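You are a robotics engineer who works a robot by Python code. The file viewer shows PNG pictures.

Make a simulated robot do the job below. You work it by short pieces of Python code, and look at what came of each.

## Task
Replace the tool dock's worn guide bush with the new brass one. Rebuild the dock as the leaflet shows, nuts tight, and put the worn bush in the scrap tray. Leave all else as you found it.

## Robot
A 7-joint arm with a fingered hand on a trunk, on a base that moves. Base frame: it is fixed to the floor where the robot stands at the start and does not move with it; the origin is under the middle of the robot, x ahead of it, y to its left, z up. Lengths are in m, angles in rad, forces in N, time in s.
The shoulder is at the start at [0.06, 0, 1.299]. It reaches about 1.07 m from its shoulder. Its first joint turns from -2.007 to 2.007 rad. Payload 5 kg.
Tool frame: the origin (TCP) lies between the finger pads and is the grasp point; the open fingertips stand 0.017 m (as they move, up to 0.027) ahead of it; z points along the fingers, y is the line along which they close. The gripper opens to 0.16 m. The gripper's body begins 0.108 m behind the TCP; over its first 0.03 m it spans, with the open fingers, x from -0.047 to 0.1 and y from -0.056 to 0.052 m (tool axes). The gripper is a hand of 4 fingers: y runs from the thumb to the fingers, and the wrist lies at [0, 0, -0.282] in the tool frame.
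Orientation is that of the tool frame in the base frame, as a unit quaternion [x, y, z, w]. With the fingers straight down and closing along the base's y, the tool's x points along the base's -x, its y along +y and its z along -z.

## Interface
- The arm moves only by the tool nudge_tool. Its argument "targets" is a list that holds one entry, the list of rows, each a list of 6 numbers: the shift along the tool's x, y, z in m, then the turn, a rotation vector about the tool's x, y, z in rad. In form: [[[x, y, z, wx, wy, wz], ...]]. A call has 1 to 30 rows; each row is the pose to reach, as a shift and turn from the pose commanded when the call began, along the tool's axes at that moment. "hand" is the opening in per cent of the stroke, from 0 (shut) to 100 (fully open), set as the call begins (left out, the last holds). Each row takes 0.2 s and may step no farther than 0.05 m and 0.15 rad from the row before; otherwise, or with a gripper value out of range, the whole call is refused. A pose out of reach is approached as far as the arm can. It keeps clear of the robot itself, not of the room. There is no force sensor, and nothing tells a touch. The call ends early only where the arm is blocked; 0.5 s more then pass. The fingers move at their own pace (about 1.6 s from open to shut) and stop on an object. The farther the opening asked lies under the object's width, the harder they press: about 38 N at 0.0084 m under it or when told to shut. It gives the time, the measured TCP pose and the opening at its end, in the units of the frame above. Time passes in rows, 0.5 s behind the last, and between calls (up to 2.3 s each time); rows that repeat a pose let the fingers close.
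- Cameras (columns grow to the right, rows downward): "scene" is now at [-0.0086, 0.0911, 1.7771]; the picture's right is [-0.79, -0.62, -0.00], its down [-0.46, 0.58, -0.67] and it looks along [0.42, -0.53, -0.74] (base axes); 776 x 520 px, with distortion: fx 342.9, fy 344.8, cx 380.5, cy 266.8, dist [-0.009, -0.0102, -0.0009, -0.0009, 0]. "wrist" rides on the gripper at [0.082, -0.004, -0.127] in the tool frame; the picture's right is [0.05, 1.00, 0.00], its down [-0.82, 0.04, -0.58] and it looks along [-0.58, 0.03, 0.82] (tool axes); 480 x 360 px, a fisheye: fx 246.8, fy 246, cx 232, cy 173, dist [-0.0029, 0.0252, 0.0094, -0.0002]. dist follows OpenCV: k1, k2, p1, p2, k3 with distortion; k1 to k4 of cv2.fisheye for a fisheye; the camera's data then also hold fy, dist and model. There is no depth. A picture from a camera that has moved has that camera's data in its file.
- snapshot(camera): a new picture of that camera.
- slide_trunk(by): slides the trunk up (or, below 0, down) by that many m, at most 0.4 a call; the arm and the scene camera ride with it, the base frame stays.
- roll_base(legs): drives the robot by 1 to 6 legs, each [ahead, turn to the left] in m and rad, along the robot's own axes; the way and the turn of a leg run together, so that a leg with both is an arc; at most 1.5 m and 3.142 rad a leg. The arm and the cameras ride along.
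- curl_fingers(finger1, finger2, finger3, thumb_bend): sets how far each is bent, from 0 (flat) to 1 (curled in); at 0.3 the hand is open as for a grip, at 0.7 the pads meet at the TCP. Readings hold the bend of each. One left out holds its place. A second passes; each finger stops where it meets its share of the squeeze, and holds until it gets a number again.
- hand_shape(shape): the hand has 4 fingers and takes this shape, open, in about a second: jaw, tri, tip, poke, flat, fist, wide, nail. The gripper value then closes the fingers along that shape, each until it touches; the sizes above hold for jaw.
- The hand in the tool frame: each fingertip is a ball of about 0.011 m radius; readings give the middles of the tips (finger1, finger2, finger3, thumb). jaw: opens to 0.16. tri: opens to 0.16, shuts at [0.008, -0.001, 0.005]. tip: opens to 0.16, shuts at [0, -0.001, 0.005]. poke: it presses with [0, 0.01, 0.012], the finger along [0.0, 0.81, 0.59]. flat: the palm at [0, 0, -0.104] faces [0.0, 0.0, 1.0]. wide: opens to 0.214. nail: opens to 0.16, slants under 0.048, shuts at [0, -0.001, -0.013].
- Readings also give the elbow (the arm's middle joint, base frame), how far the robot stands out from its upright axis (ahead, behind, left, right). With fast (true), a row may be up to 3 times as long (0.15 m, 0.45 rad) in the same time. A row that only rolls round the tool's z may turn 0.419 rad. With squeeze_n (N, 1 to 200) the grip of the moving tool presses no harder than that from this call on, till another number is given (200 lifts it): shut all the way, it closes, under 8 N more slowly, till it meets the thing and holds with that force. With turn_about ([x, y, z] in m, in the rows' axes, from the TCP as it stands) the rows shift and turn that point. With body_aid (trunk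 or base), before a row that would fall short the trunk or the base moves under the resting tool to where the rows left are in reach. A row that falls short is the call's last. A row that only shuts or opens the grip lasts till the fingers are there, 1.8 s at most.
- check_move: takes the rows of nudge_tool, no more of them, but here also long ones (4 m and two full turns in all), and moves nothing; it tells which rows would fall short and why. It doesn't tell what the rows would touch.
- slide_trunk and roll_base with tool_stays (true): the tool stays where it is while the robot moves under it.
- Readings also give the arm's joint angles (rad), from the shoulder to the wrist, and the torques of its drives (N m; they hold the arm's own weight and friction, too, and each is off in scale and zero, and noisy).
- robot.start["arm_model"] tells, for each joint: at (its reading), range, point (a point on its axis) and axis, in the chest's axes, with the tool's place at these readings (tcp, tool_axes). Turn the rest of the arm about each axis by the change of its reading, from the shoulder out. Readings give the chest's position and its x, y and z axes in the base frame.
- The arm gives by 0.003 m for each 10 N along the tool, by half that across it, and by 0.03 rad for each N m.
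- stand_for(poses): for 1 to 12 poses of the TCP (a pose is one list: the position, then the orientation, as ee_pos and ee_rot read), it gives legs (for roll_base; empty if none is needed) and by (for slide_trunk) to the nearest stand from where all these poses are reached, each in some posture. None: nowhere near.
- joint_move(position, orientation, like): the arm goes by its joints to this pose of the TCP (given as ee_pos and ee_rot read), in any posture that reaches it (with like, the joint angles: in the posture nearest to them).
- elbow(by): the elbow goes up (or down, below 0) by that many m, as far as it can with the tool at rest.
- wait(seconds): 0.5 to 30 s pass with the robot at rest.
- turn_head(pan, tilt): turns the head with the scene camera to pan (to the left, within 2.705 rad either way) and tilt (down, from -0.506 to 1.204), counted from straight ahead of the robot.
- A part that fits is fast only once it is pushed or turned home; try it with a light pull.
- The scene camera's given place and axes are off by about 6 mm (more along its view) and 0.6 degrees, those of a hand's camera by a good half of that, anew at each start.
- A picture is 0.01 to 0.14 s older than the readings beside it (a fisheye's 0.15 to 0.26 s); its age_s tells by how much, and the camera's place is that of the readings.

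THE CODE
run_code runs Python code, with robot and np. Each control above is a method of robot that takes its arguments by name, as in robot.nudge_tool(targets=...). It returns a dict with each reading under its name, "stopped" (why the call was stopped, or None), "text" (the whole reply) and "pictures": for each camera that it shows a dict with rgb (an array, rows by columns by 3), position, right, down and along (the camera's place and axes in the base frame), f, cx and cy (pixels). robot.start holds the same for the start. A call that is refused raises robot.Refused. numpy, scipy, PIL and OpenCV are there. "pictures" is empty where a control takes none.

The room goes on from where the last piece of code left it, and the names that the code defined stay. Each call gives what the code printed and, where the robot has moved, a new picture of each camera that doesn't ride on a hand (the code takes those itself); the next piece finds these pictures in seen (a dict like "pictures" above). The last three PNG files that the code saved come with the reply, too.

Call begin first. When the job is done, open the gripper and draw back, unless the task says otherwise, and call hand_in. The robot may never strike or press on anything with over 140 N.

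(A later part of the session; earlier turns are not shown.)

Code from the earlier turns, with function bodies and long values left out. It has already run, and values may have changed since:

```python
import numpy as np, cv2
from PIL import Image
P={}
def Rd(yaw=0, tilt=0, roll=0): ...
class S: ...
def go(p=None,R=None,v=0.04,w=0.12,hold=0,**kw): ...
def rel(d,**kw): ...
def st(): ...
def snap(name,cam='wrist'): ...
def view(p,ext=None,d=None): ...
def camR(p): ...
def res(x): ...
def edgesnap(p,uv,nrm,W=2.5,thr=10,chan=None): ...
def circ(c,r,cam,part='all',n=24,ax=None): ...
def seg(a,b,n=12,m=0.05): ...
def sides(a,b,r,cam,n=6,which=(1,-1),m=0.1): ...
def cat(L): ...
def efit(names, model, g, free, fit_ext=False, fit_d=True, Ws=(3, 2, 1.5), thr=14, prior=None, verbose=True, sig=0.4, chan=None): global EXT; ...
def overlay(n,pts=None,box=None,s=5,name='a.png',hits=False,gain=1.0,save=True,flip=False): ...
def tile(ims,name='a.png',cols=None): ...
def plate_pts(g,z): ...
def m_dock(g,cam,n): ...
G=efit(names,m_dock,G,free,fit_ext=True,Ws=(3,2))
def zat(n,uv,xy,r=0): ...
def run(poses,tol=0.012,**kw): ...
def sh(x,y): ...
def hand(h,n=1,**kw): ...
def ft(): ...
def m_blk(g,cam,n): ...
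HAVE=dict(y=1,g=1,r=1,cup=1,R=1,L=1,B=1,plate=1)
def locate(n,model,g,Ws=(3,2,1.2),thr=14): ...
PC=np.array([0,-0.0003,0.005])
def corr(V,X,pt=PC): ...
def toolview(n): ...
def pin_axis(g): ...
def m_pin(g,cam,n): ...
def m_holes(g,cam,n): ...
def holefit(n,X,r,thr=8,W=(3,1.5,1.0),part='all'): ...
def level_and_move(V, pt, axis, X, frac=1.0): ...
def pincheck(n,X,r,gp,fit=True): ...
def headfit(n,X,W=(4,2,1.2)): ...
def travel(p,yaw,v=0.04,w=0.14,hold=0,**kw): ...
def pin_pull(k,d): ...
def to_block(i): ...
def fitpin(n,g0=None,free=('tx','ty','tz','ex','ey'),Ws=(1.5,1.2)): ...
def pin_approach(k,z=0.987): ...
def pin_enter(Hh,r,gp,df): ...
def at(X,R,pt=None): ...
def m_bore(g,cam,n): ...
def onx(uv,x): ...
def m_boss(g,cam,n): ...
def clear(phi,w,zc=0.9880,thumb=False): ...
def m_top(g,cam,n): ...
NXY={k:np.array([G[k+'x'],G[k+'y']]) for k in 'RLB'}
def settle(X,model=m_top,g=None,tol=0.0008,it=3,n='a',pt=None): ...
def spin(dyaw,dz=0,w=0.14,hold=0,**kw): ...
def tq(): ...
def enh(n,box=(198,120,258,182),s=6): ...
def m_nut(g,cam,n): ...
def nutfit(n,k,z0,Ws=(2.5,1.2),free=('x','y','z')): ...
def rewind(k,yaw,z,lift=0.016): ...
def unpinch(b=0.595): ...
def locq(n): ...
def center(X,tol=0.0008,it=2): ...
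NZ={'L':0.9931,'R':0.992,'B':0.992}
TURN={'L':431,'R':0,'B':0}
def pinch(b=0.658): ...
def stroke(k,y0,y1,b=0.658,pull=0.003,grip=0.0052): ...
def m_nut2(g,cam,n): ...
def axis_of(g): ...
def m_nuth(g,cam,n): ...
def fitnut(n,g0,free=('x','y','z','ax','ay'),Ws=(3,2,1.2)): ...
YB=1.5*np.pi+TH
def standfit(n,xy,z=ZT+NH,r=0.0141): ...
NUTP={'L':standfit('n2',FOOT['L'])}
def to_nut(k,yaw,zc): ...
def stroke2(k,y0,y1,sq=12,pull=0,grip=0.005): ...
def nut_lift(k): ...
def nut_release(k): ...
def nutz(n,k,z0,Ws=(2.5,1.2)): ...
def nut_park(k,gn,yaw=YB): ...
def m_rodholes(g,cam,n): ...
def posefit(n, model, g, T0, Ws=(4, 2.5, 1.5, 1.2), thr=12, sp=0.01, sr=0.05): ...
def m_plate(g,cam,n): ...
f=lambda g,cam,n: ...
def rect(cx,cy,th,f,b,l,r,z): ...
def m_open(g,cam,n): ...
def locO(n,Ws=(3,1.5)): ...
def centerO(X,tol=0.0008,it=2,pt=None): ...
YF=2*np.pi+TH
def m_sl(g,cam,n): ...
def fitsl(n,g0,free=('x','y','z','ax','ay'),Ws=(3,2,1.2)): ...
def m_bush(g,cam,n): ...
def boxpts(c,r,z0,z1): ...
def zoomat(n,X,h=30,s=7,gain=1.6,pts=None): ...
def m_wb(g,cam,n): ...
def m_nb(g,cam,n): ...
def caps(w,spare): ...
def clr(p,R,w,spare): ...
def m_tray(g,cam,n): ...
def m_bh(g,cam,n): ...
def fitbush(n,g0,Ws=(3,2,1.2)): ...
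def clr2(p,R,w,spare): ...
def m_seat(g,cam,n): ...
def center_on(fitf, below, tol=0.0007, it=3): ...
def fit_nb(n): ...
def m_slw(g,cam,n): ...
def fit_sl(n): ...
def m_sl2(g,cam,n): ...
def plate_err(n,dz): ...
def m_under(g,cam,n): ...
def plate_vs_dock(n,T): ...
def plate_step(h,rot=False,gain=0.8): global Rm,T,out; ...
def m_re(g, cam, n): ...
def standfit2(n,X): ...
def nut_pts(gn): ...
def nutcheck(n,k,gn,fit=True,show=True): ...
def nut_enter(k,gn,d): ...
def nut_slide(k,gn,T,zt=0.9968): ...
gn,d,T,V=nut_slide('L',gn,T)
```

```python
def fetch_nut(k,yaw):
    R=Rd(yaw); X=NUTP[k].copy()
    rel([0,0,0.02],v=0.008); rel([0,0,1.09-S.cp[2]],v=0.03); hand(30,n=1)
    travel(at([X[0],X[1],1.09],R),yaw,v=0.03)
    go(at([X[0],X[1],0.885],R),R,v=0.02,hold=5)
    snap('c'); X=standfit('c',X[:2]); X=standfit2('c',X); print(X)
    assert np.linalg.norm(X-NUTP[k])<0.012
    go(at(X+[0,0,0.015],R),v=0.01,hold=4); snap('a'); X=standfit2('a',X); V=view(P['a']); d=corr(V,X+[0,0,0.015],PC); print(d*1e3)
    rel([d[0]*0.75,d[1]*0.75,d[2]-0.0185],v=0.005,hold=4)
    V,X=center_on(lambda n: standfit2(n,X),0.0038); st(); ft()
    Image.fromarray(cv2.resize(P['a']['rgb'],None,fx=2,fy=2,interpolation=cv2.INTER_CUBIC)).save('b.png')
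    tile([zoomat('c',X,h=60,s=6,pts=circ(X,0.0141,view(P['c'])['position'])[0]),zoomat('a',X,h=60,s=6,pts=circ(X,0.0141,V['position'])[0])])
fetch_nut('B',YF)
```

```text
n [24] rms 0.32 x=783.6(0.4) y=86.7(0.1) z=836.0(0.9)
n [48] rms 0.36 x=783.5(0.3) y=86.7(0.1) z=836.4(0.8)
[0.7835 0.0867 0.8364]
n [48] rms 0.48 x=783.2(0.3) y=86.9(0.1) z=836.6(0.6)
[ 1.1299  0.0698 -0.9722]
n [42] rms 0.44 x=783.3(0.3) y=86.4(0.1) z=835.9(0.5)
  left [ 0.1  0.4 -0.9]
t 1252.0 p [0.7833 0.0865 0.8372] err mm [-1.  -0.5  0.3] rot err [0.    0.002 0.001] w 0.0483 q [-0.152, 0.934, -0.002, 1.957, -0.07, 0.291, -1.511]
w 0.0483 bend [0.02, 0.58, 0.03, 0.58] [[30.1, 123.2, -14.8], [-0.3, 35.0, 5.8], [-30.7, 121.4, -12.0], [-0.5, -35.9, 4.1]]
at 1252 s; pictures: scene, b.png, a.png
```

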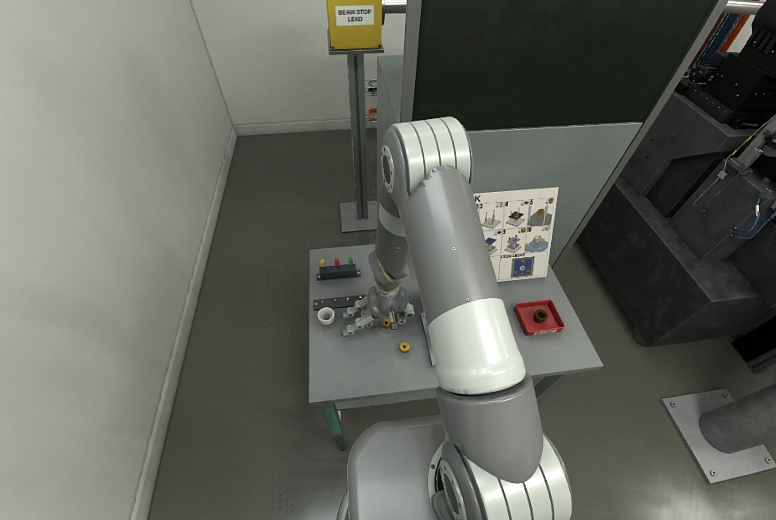

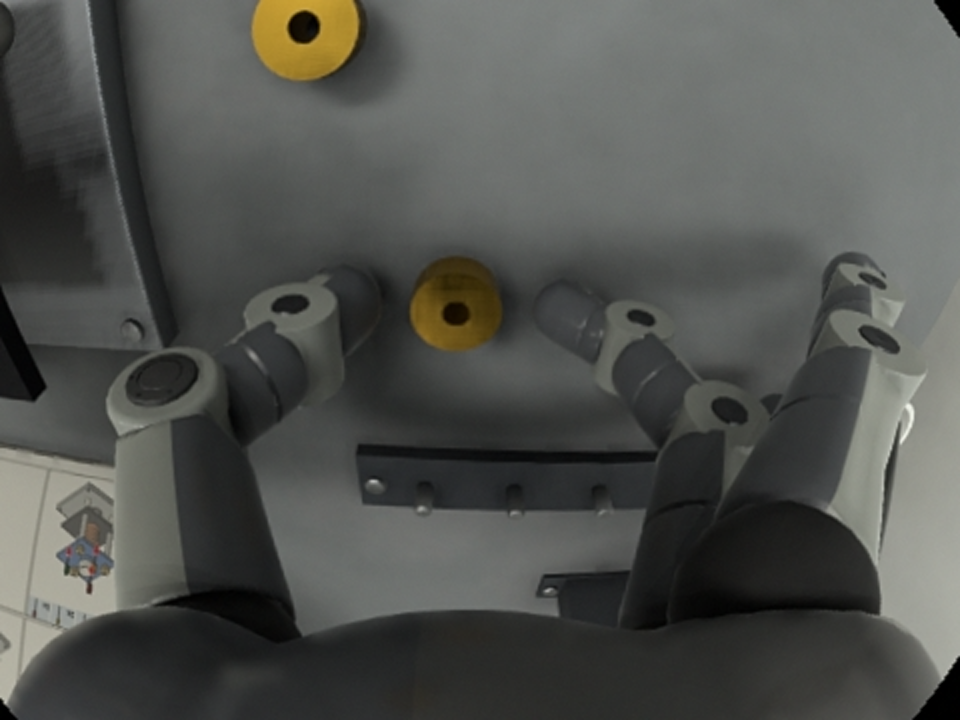

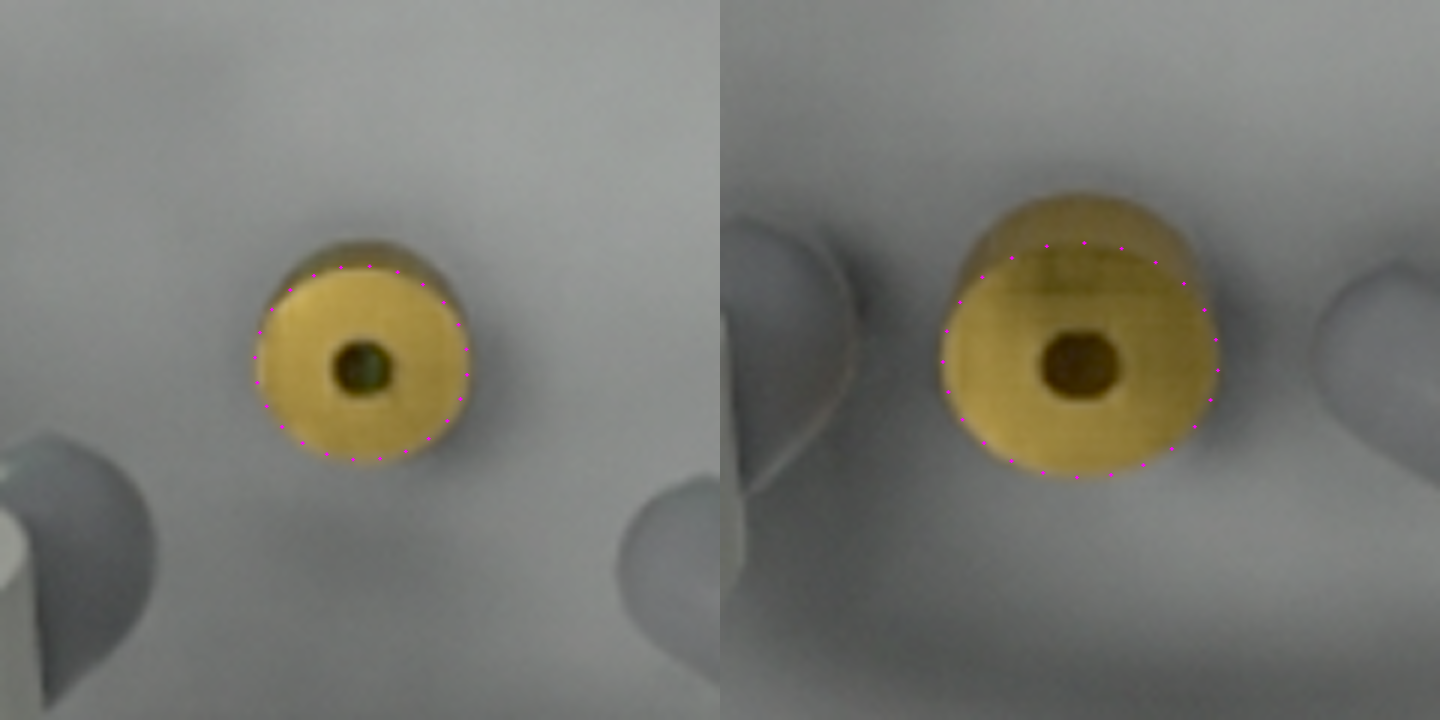

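```python
def grip_nut():
    hand(0,n=1,squeeze_n=12); hand(0,n=4); ft(); st()
    rel([0,0,0.008],v=0.002,hold=2); rel([0,0,0.03],v=0.008,hold=3); ft()
    snap('b'); gn=fitnut('b',dict(x=0,y=-0.0008,z=0.0015,ax=0,ay=0,rb=0.0041)); print(axis_of(gn))
    tile([overlay('b',None,s=6,box=(170,100,290,220),save=False,gain=1.3),overlay('b_T',m_nuth(gn,view(P['b_T'])['position'],'b')[0],s=6,box=(170,100,290,220),save=False,gain=1.3)])
    return gn
gn=grip_nut()
```

```text
w 0.0248 bend [0.22, 0.65, 0.22, 0.63] [[28.7, 100.8, 2.1], [-0.8, 20.8, 6.0], [-30.3, 101.1, 2.3], [-0.2, -24.5, 3.2]]
t 1254.4 p [0.7834 0.0865 0.8368] err mm [-0.9 -0.5 -0.1] rot err [-0.002  0.002  0.001] w 0.0248 q [-0.154, 0.935, -0.003, 1.955, -0.07, 0.291, -1.51]
w 0.0248 bend [0.24, 0.65, 0.24, 0.63] [[29.7, 97.9, 4.5], [-0.8, 20.8, 6.0], [-29.7, 97.8, 3.8], [-0.2, -24.5, 3.2]]
n [50] rms 0.44 x=0.0(0.3) y=-0.3(0.1) z=1.0(0.5) ax=0.7(1.0) ay=-2.7(1.3)
[ 0.0068 -0.027   0.9996]
at 1257 s; pictures: scene, a.png
```

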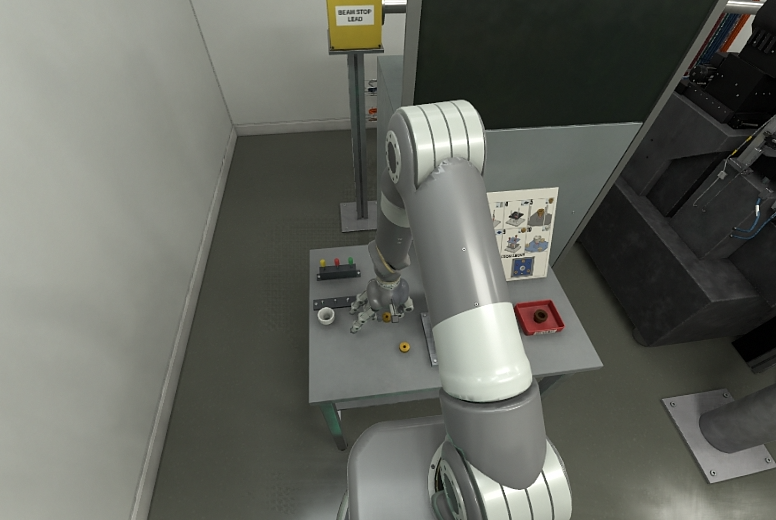

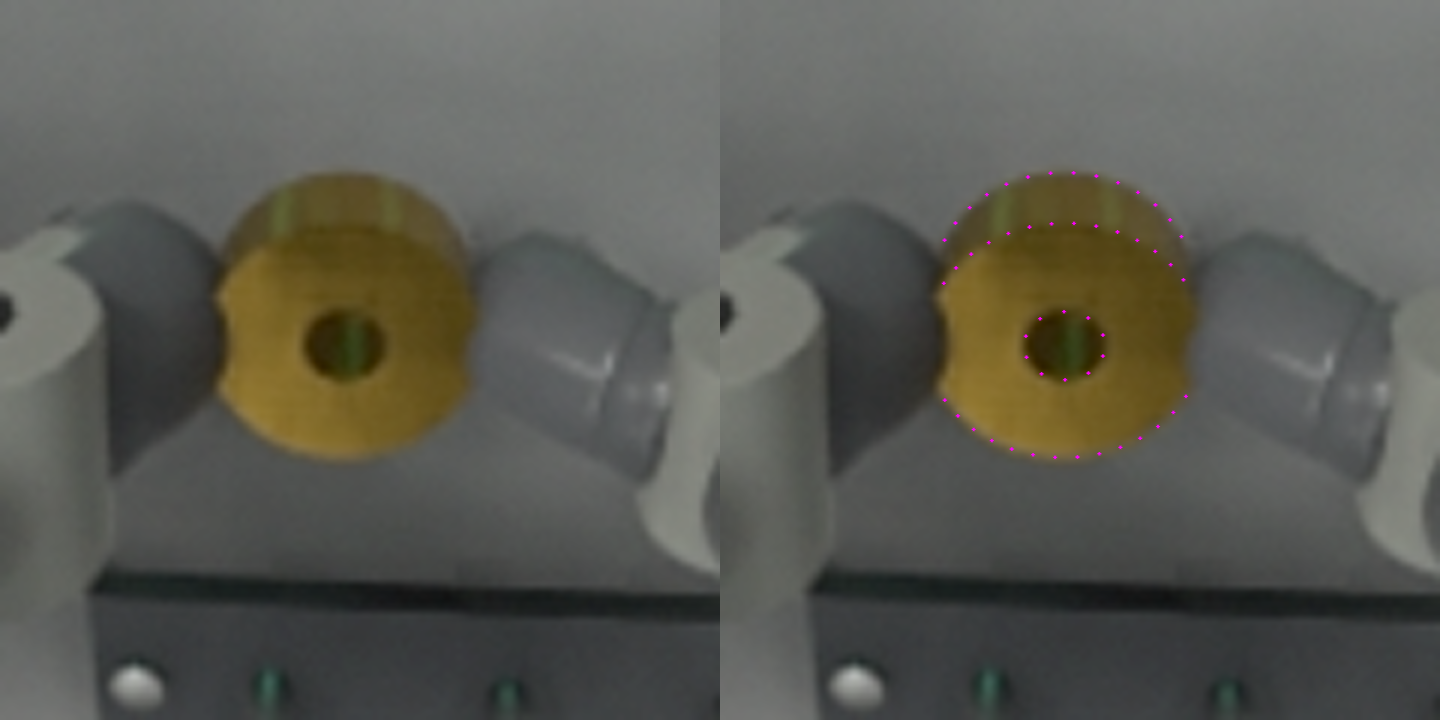

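```python
def carry_nut(k,ydeg,gn):
    rel([0,0,1.09-S.cp[2]],v=0.03)
    y=np.radians(ydeg); top,a,bot=nut_pts(gn)
    travel(at([*NXY[k],1.065],Rd(y),bot),y,v=0.03,w=0.12)
    go(at([*NXY[k],1.012],Rd(y),bot),v=0.01,hold=5); ft(); st()
    out=nutcheck('a',k,gn); V=out[3]
    Image.fromarray(overlay('a',m_top(G,V['position'],'a')[0],box=(0,0,480,360),s=2,save=False)).save('b.png')
    return out
gn,d,T,V=carry_nut('B',378,gn)
```

```text
w 0.0247 bend [0.24, 0.65, 0.24, 0.63] [[29.7, 97.9, 4.5], [-0.8, 20.8, 6.0], [-29.7, 97.8, 3.8], [-0.2, -24.5, 3.2]]
t 1263.6 p [ 0.7576 -0.1185  1.0343] err mm [-4.  -1.7  3.3] rot err [-0.002 -0.002 -0.001] w 0.0247 q [0.281, 0.497, -0.005, 2.035, -0.178, 0.705, -2.44]
n [51] rms 0.58 x=-0.5(0.2) y=-0.2(0.1) z=1.9(0.4)
top [ 0.7595 -0.118   1.0314] bottom->rod tip mm [  2.1   0.9 -14.5] top off [2.2 0.4] hits 77 d [ 0.3  0.3 -0.5 -1.5 -0.1  0.4]
at 1264 s; pictures: scene, a.png, b.png
```

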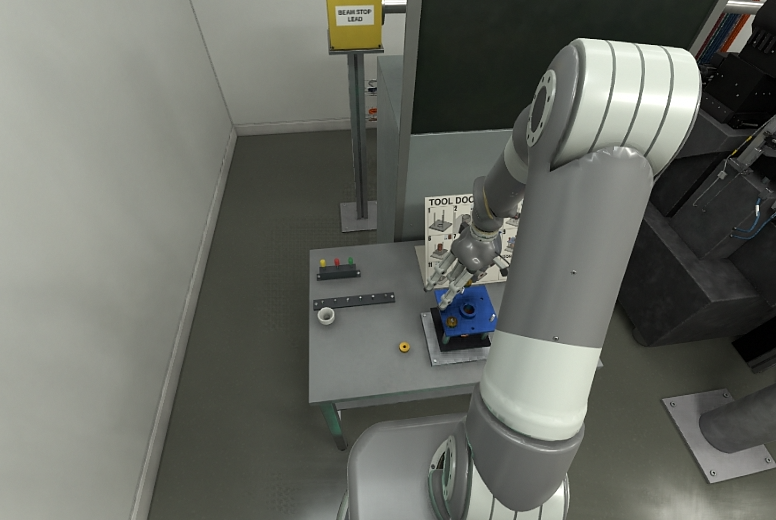

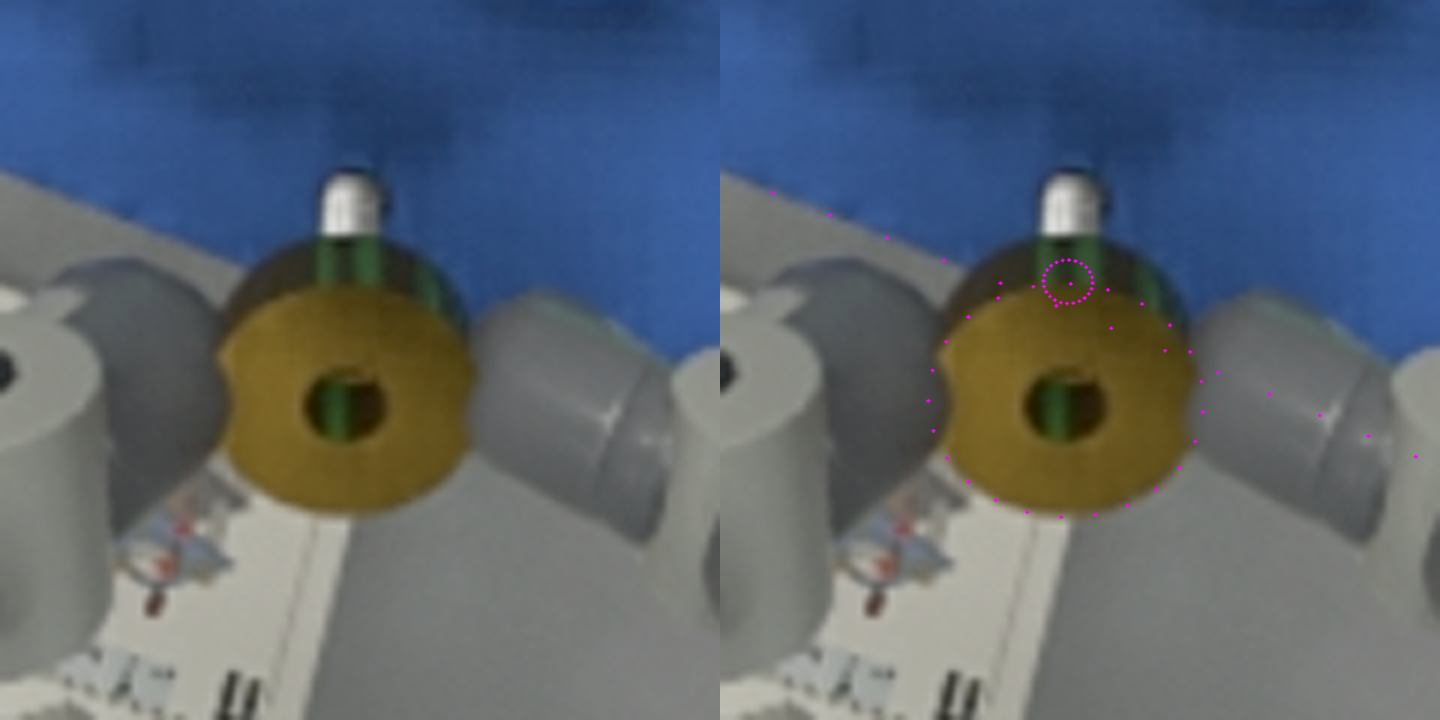

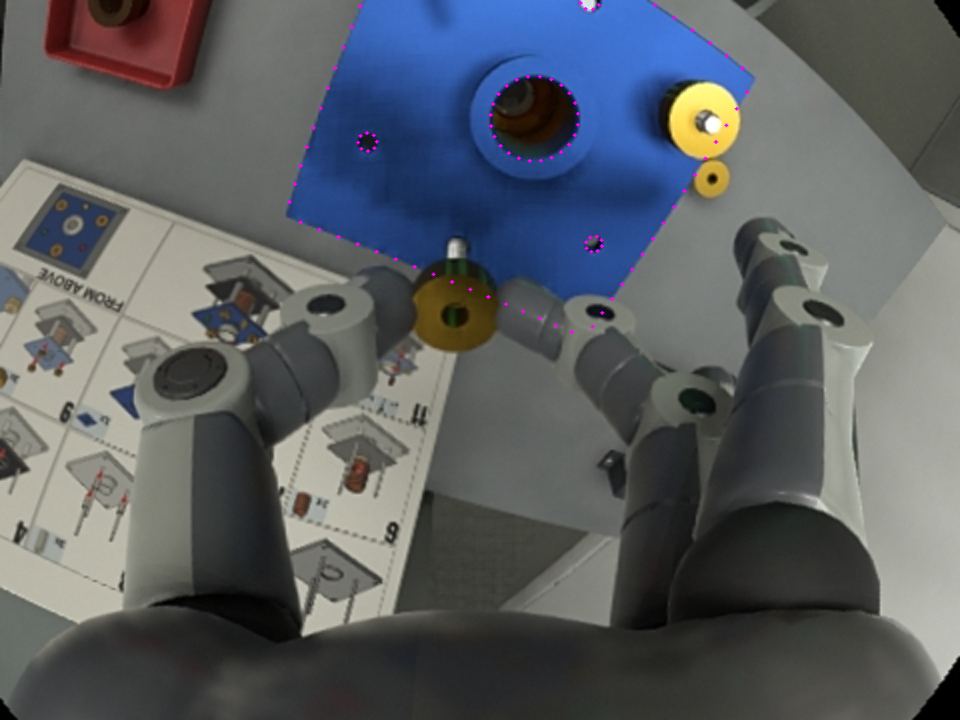

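```python
gn,d,T,V=nut_enter('B',gn,d)
if d[2]>0.003 and abs(gn['z']-0.0015)<0.0015: gn,d,T,V=nut_slide('B',gn,T); ft()
```

```text
top [ 0.7617 -0.1164  1.0229] bottom->rod tip mm [-0.1 -0.6 -5.9] top off [ 0.  -1.2] hits 74 d [ 0.3 -0.4 -0.3 -1.3 -0.4  0.2]
top [ 0.7607 -0.1168  1.0204] bottom->rod tip mm [ 0.9 -0.3 -3.5] top off [ 1.  -0.8] hits 72 d [-0.5 -0.8 -0.1 -0.7  0.2 -0.1]
top [ 0.7619 -0.1171  1.0198] bottom->rod tip mm [-0.3  0.  -2.8] top off [-0.2 -0.5] hits 76 d [-0.4 -0.4 -0.3 -0.9  0.1 -0.2]
n [50] rms 0.61 x=-0.6(0.3) y=-0.1(0.1) z=2.0(0.5)
top [ 0.7626 -0.1179  1.0125] bottom->rod tip mm [-1.   0.9  4.5] top off [-0.9  0.3] hits 70 d [-0.3 -0.4 -1.  -1.7  0.  -0.6]
w 0.0247 bend [0.24, 0.65, 0.24, 0.63] [[29.7, 97.9, 4.5], [-0.8, 20.8, 6.0], [-29.7, 97.8, 3.8], [-0.2, -24.5, 3.2]]
t 1269.6 p [ 0.7616 -0.1177  1.0146] err mm [-2.  -0.9  1.3] rot err [-0.002 -0.002 -0.001] w 0.0247 q [0.283, 0.539, -0.002, 2.026, -0.169, 0.663, -2.424]
n [50] rms 0.56 x=-0.8(0.3) y=-0.1(0.1) z=2.3(0.4)
top [ 0.7629 -0.1176  1.007 ] bottom->rod tip mm [-1.3  0.5 10. ] top off [-1.2 -0. ] hits 70 d [ 0.4 -1.4 -0.4 -1.8 -0.5 -0.4]
t 1271.1 p [ 0.7616 -0.116   1.0091] err mm [-1.5  0.7  0.8] rot err [-0.002 -0.002 -0.001] w 0.0247 q [0.283, 0.552, -0.002, 2.026, -0.166, 0.651, -2.419]
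n [50] rms 0.51 x=-0.5(0.2) y=-0.1(0.1) z=1.9(0.4)
top [ 0.7621 -0.1174  1.0021] bottom->rod tip mm [-0.5  0.3 14.9] top off [-0.4 -0.3] hits 67 d [-0.  -0.6 -0.1 -1.7 -0.6 -0.1]
t 1272.6 p [ 0.7617 -0.1169  1.0042] err mm [-0.8 -0.2  0.9] rot err [-0.002 -0.002 -0.001] w 0.0243 q [0.283, 0.562, 0.0, 2.03, -0.164, 0.635, -2.414]
n [39] rms 0.81 x=-0.6(0.3) y=-0.2(0.1) z=1.2(0.5)
top [ 0.7617 -0.118   0.9974] bottom->rod tip mm [-0.1  0.9 19.6] top off [0.1 0.3] hits 73 d [ 0.3 -0.2 -0.4 -1.8  0.3 -0.9]
t 1274.1 p [ 0.7609 -0.1176  0.9982] err mm [-1.4 -0.8 -0.1] rot err [ 0.001 -0.004  0.001] w 0.0243 q [0.267, 0.571, -0.021, 2.032, -0.136, 0.62, -2.433]
w 0.0243 bend [0.24, 0.65, 0.24, 0.64] [[29.7, 97.9, 4.5], [0.0, 19.4, 6.0], [-29.7, 97.8, 3.8], [-0.2, -24.5, 3.2]]
at 1274 s; pictures: scene, a.png
```

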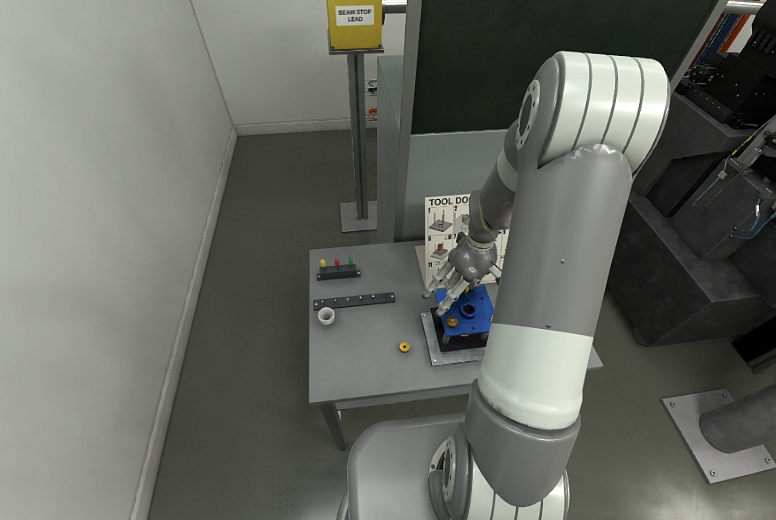

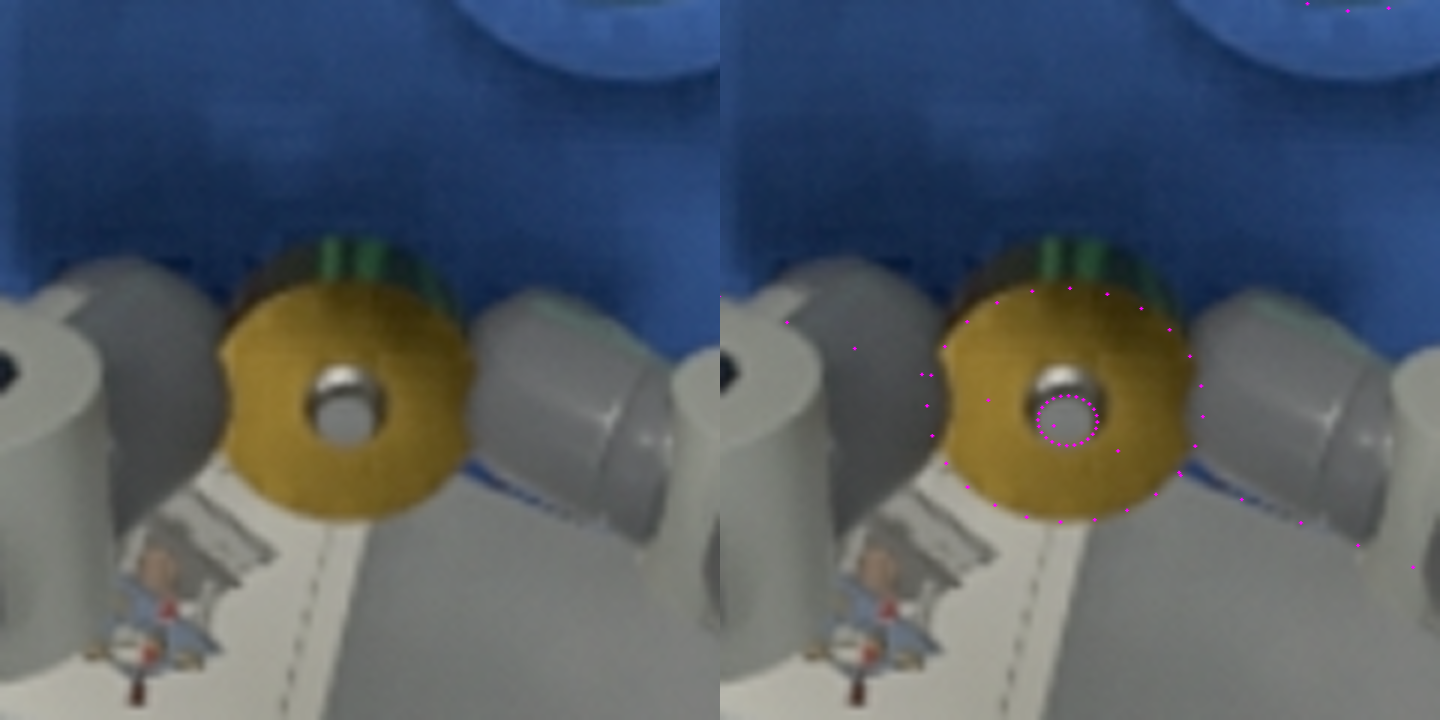

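```python
def first_turn(k,y0,y1):
    HAVE[k]=2
    print('z',nutz('a',k,0.997))
    spin(np.radians(y1-y0),dz=-0.0012,w=0.14,hold=2); tq(); snap('n1'); locq('n1'); NZ[k]=nutz('n1',k,0.9965); print(NZ[k]); TURN[k]=y1-y0
    hand(26,n=3); snap('n2'); locq('n2'); print('released',nutz('n2',k,NZ[k]))
first_turn('B',378,160)
for i in range(5):
    if NZ['B']<0.9932: break
    stroke2('B',378,160)
tile([zoomat('n1',[*NXY['B'],0.993],h=45,s=7),zoomat('a',[*NXY['B'],0.993],h=45,s=7)])
```

```text
z 0.9969426446851588
tq [-0.18, -21.21, -8.86, -3.93, -0.56, -0.08, 0.17]
0.9963903437953446
released 0.9964016021879942
B turn -436 z 996.0 -> 995.6 pull 995.6 tq [0.39, -0.5, 0.14] off [-0.4 -0.3  0.3] w 0.0251 0.0222 q -0.504 0.494
B turn -654 z 995.2 -> 994.9 pull 994.9 tq [-0.2, 1.34, 0.13] off [ 0.6 -1.2 -0.3] w 0.023 0.0221 q -0.517 0.476
B turn -872 z 994.6 -> 994.1 pull 994.1 tq [-0.36, 0.69, 0.12] off [ 0.6 -0.4 -0.8] w 0.0246 0.0244 q -0.518 0.468
B turn -1090 z 993.6 -> 993.2 pull 993.2 tq [-0.02, 0.71, 0.11] off [ 0.3  0.7 -0.9] w 0.0233 0.0229 q -0.532 0.447
at 1349 s; pictures: scene, a.png
```

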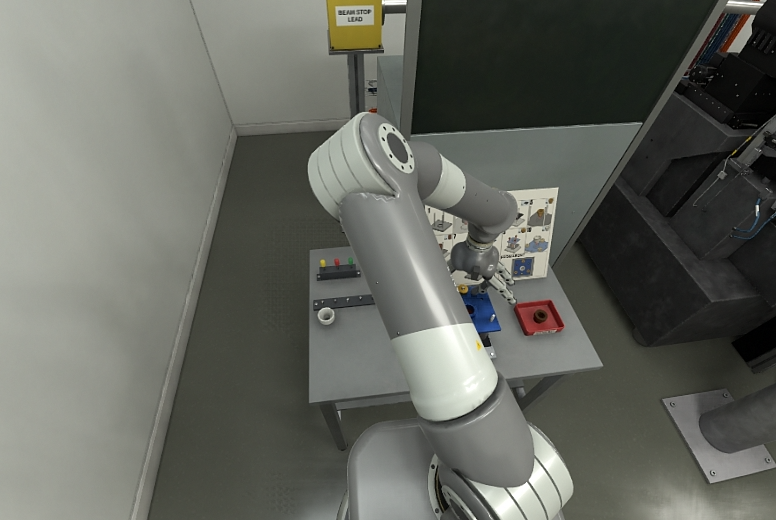

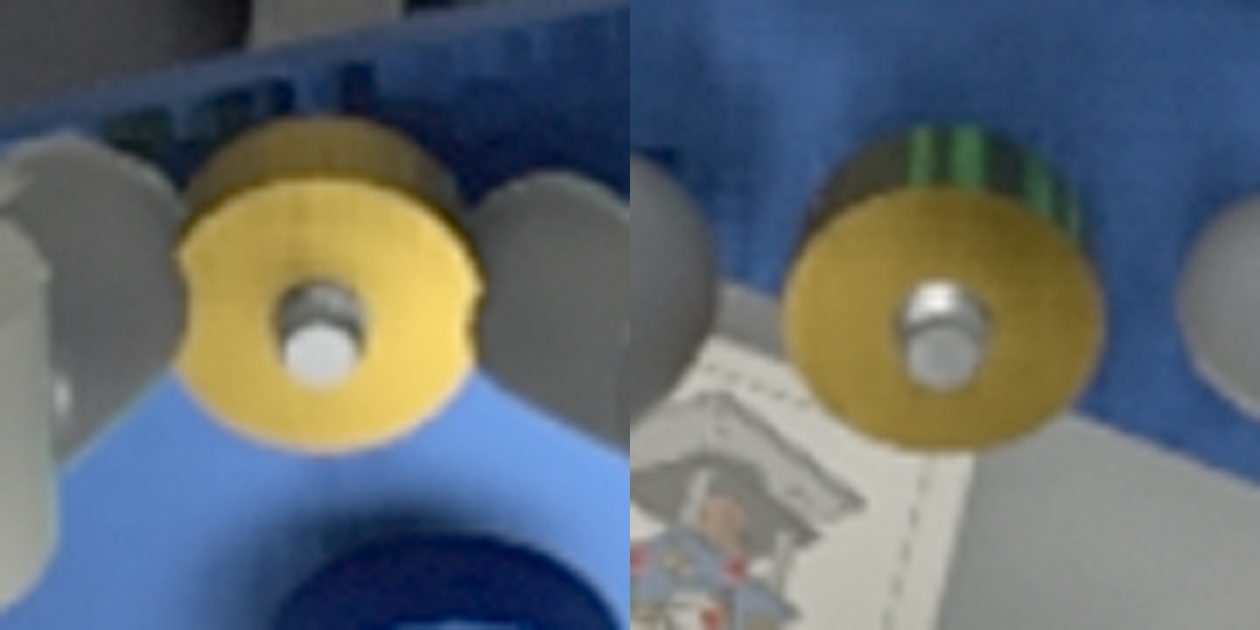

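```python
stroke2('B',378,200)
fetch_nut('R',YB)
```

```text
B turn -1268 z 992.9 -> 994.0 pull 994.0 tq [-0.14, 0.59, 0.1] off [ 0.1 -0.  -1. ] w 0.0224 0.022 q -0.44 -0.122
n [24] rms 0.35 x=697.7(0.1) y=49.6(0.4) z=836.6(1.0)
n [48] rms 0.34 x=697.7(0.1) y=49.5(0.3) z=836.3(0.8)
[0.6977 0.0495 0.8363]
n [48] rms 0.36 x=697.2(0.1) y=50.2(0.3) z=837.0(0.5)
[-0.768   0.2445 -0.3867]
n [48] rms 0.35 x=697.1(0.1) y=49.7(0.3) z=837.0(0.4)
  left [ 1.2 -1.3 -1. ]
n [48] rms 0.35 x=697.2(0.1) y=49.6(0.2) z=836.7(0.4)
  left [ 0.3 -0.5 -0.6]
t 1375.2 p [0.6973 0.0499 0.8381] err mm [-1.1  1.3  1.5] rot err [-0.    -0.     0.001] w 0.0477 q [-0.195, 0.887, -0.127, 2.208, 1.07, 0.127, -1.031]
w 0.0477 bend [0.01, 0.59, 0.01, 0.58] [[29.3, 124.7, -15.2], [0.6, 33.9, 6.3], [-30.4, 125.0, -15.5], [-0.1, -37.2, 4.7]]
at 1375 s; pictures: scene, b.png, a.png
```

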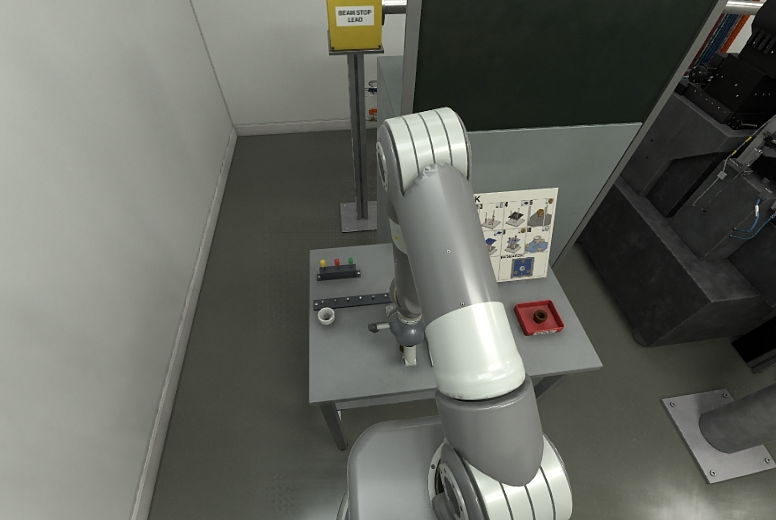

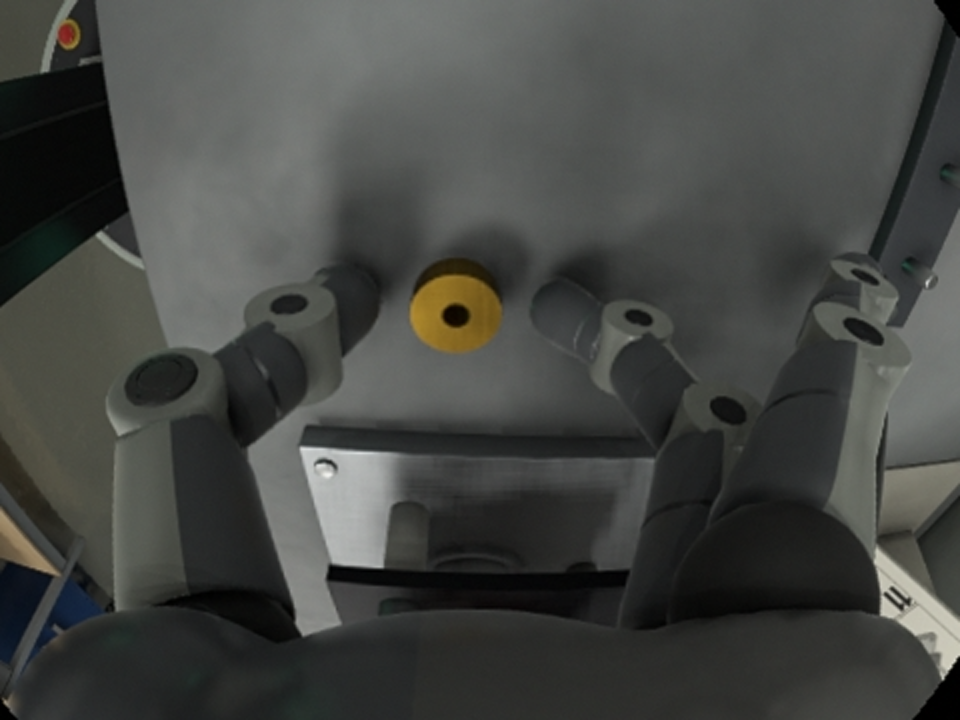

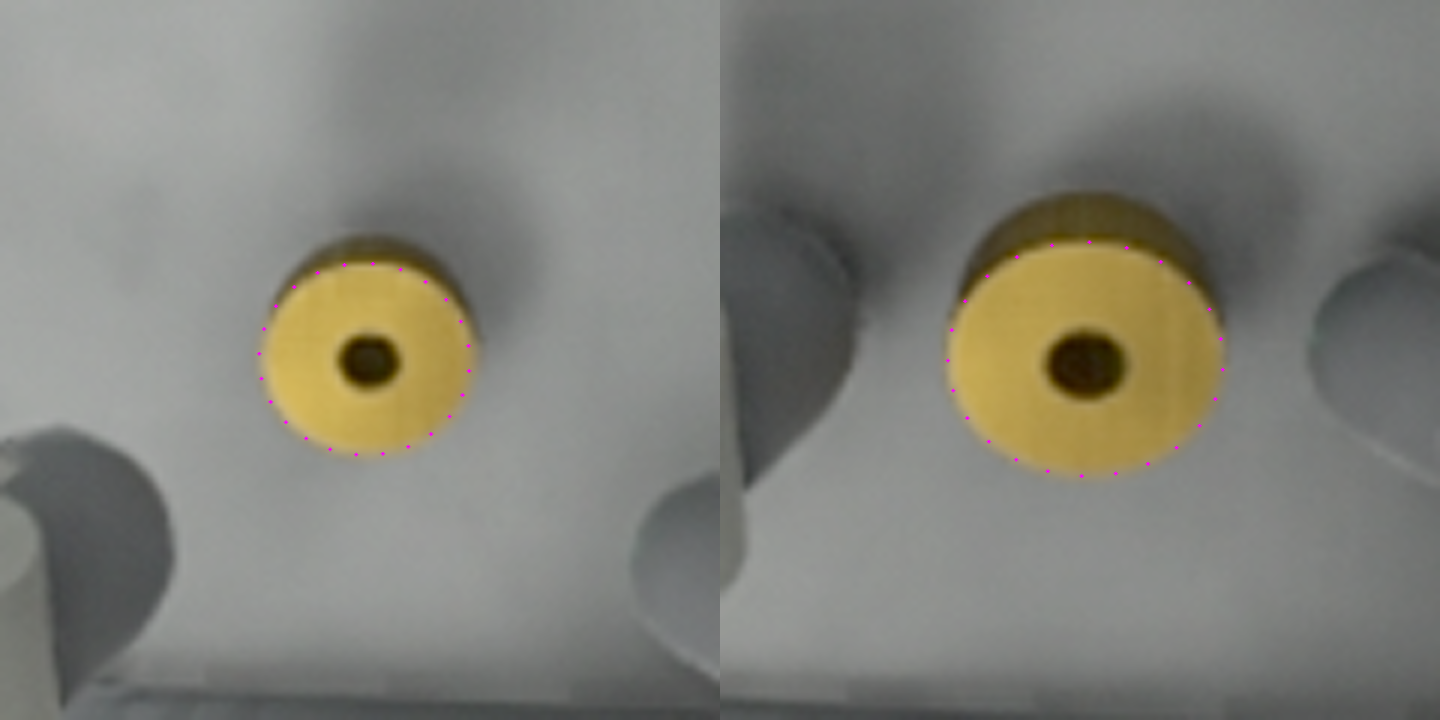

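```python
gn=grip_nut()
Image.fromarray(zoomat('n1',[*NXY['B'],0.993],h=45,s=8,pts=m_nut(P['n1']['g'],view(P['n1'])['position'],'n1')[0])).save('b.png')
```

```text
w 0.0234 bend [0.05, 0.67, 0.06, 0.63] [[30.1, 119.1, -9.9], [-0.2, 17.7, 6.3], [-30.0, 119.1, -10.0], [0.7, -26.1, 3.5]]
t 1377.2 p [0.6958 0.0488 0.8374] err mm [-2.6  0.2  0.8] rot err [-0.001  0.004 -0.   ] w 0.0234 q [-0.213, 0.89, -0.147, 2.206, 1.061, 0.147, -1.026]
w 0.0233 bend [0.25, 0.67, 0.28, 0.63] [[30.5, 97.0, 3.3], [-0.2, 17.7, 6.3], [-29.5, 94.1, 4.2], [0.7, -26.1, 3.5]]
n [52] rms 0.42 x=0.9(0.2) y=-2.1(0.1) z=1.7(0.4) ax=-1.4(0.9) ay=-2.1(1.3)
[-0.0137 -0.0213  0.9997]
at 1380 s; pictures: scene, a.png, b.png
```

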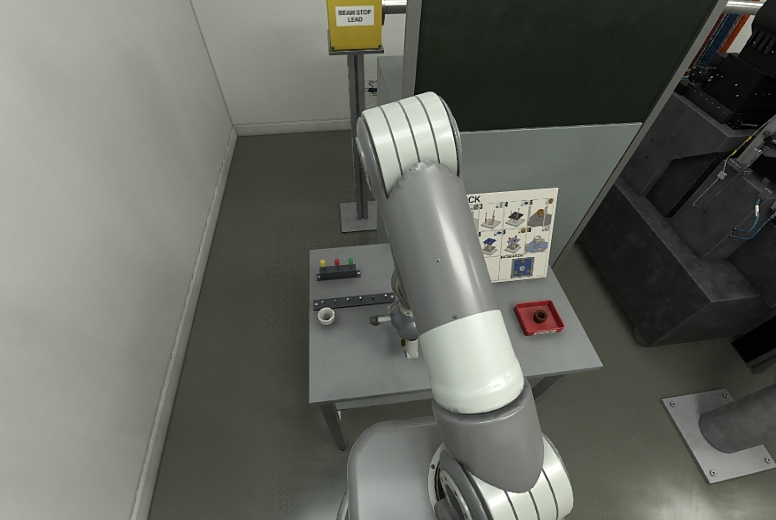

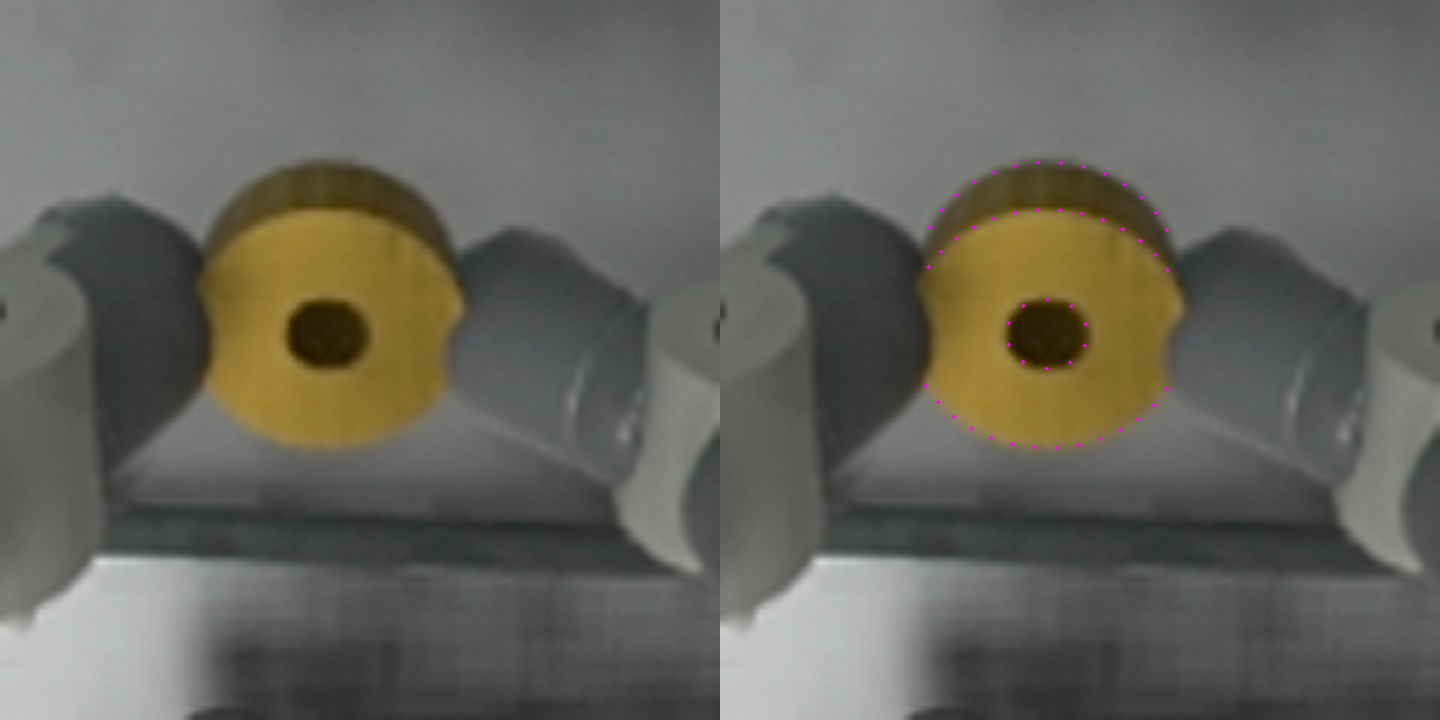

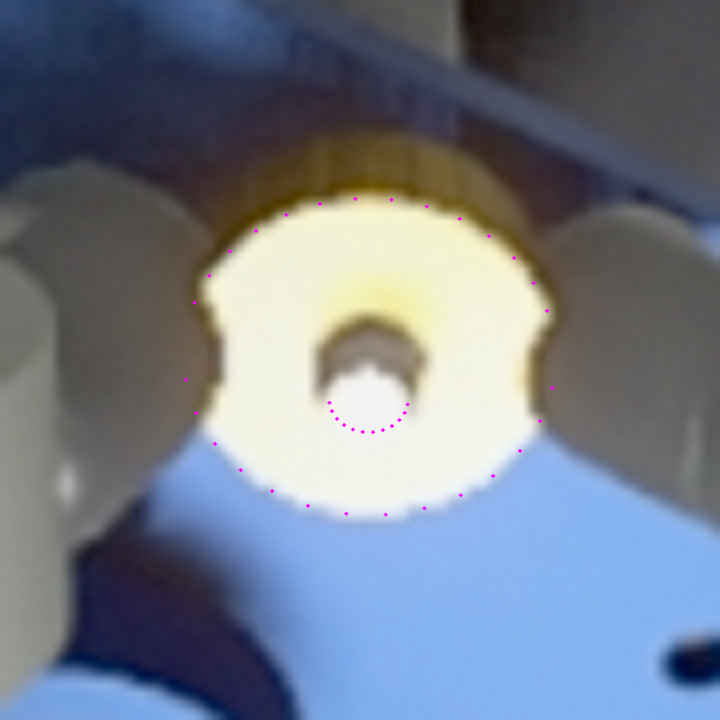

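```python
NZ['B']=0.9924
gn,d,T,V=carry_nut('R',256,gn)
```

```text
w 0.0233 bend [0.25, 0.67, 0.28, 0.63] [[30.5, 97.0, 3.3], [-0.2, 17.7, 6.3], [-29.5, 94.1, 4.2], [0.7, -26.1, 3.5]]
t 1386.8 p [ 0.665  -0.1684  1.0315] err mm [-2.7 -2.2 -0.2] rot err [-0.003 -0.002  0.001] w 0.0233 q [-0.216, 0.534, -0.789, 2.224, 0.473, 0.728, -1.089]
n [52] rms 0.43 x=0.9(0.2) y=-2.0(0.1) z=1.9(0.4)
top [ 0.6639 -0.1673  1.0306] bottom->rod tip mm [  1.9   2.6 -13.6] top off [1.5 2.4] hits 75 d [ 0.2 -0.3  0.4 -0.6  1.  -0.3]
at 1387 s; pictures: scene, a.png, b.png
```

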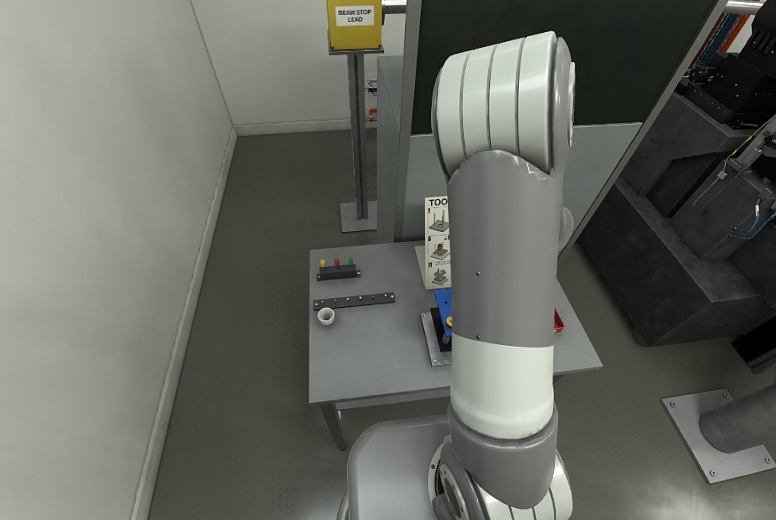

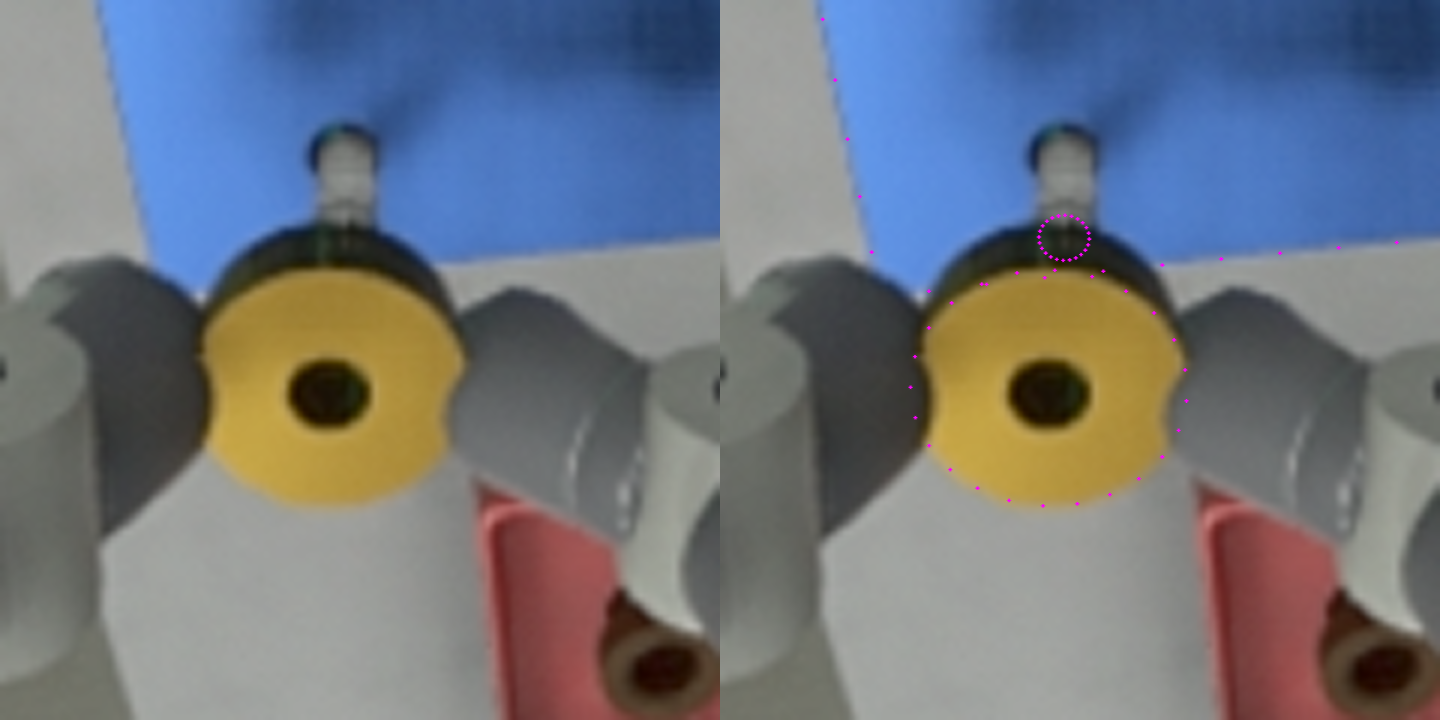

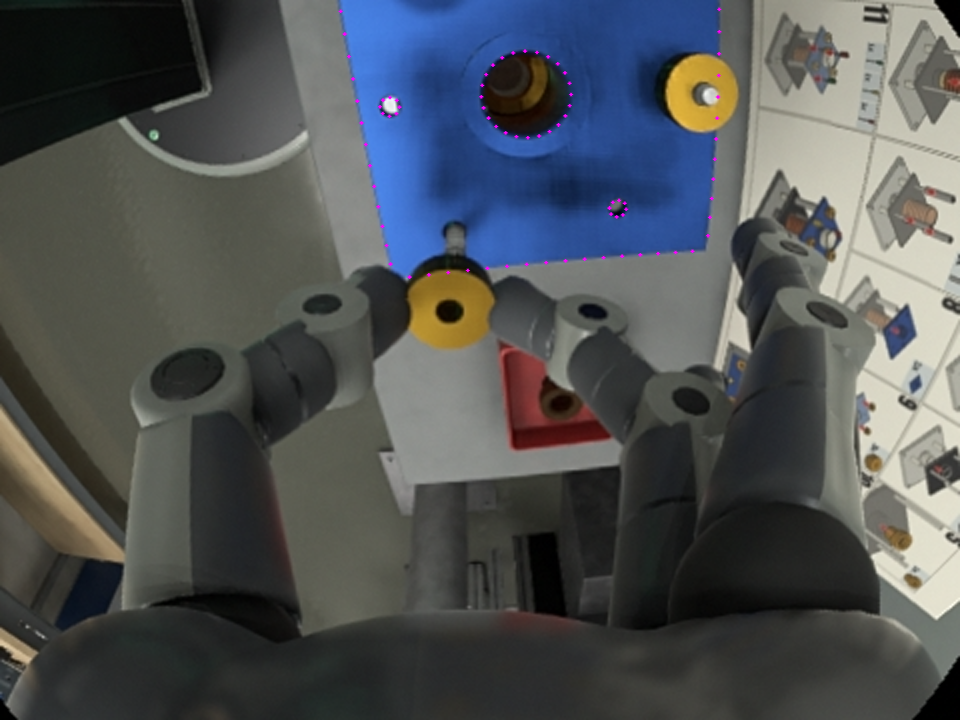

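```python
gn,d,T,V=nut_enter('R',gn,d)
if d[2]>0.003 and abs(gn['z']-0.0015)<0.0015: gn,d,T,V=nut_slide('R',gn,T); ft()
```

```text
top [ 0.6651 -0.1644  1.0243] bottom->rod tip mm [ 0.8 -0.4 -7.3] top off [ 0.4 -0.6] hits 70 d [-0.8 -0.7 -0.   0.7  2.8  1. ]
top [ 0.6665 -0.1641  1.0194] bottom->rod tip mm [-0.6 -0.7 -2.4] top off [-1.  -0.9] hits 68 d [-0.3  0.2  0.4  0.   1.1  0.3]
top [ 0.6656 -0.165   1.019 ] bottom->rod tip mm [ 0.3  0.2 -2. ] top off [-0.1 -0. ] hits 69 d [ 0.3 -0.2 -0.6  0.7  2.1  1. ]
n [48] rms 0.85 x=2.7(0.3) y=-2.0(0.1) z=-0.8(0.5)
top [ 0.6668 -0.1625  1.0152] bottom->rod tip mm [-0.9 -2.2  1.8] top off [-1.3 -2.5] hits 69 d [-0.3 -1.3 -0.6 -0.2  2.2  1.1]
w 0.0233 bend [0.25, 0.67, 0.28, 0.63] [[30.5, 97.0, 3.3], [-0.2, 17.7, 6.3], [-29.5, 94.1, 4.2], [0.7, -26.1, 3.5]]
t 1392.8 p [ 0.6681 -0.1632  1.0143] err mm [-1.2  1.9  0.9] rot err [-0.004 -0.001  0.001] w 0.0233 q [-0.183, 0.571, -0.74, 2.224, 0.531, 0.686, -1.105]
at 1393 s; pictures: scene, a.png
```

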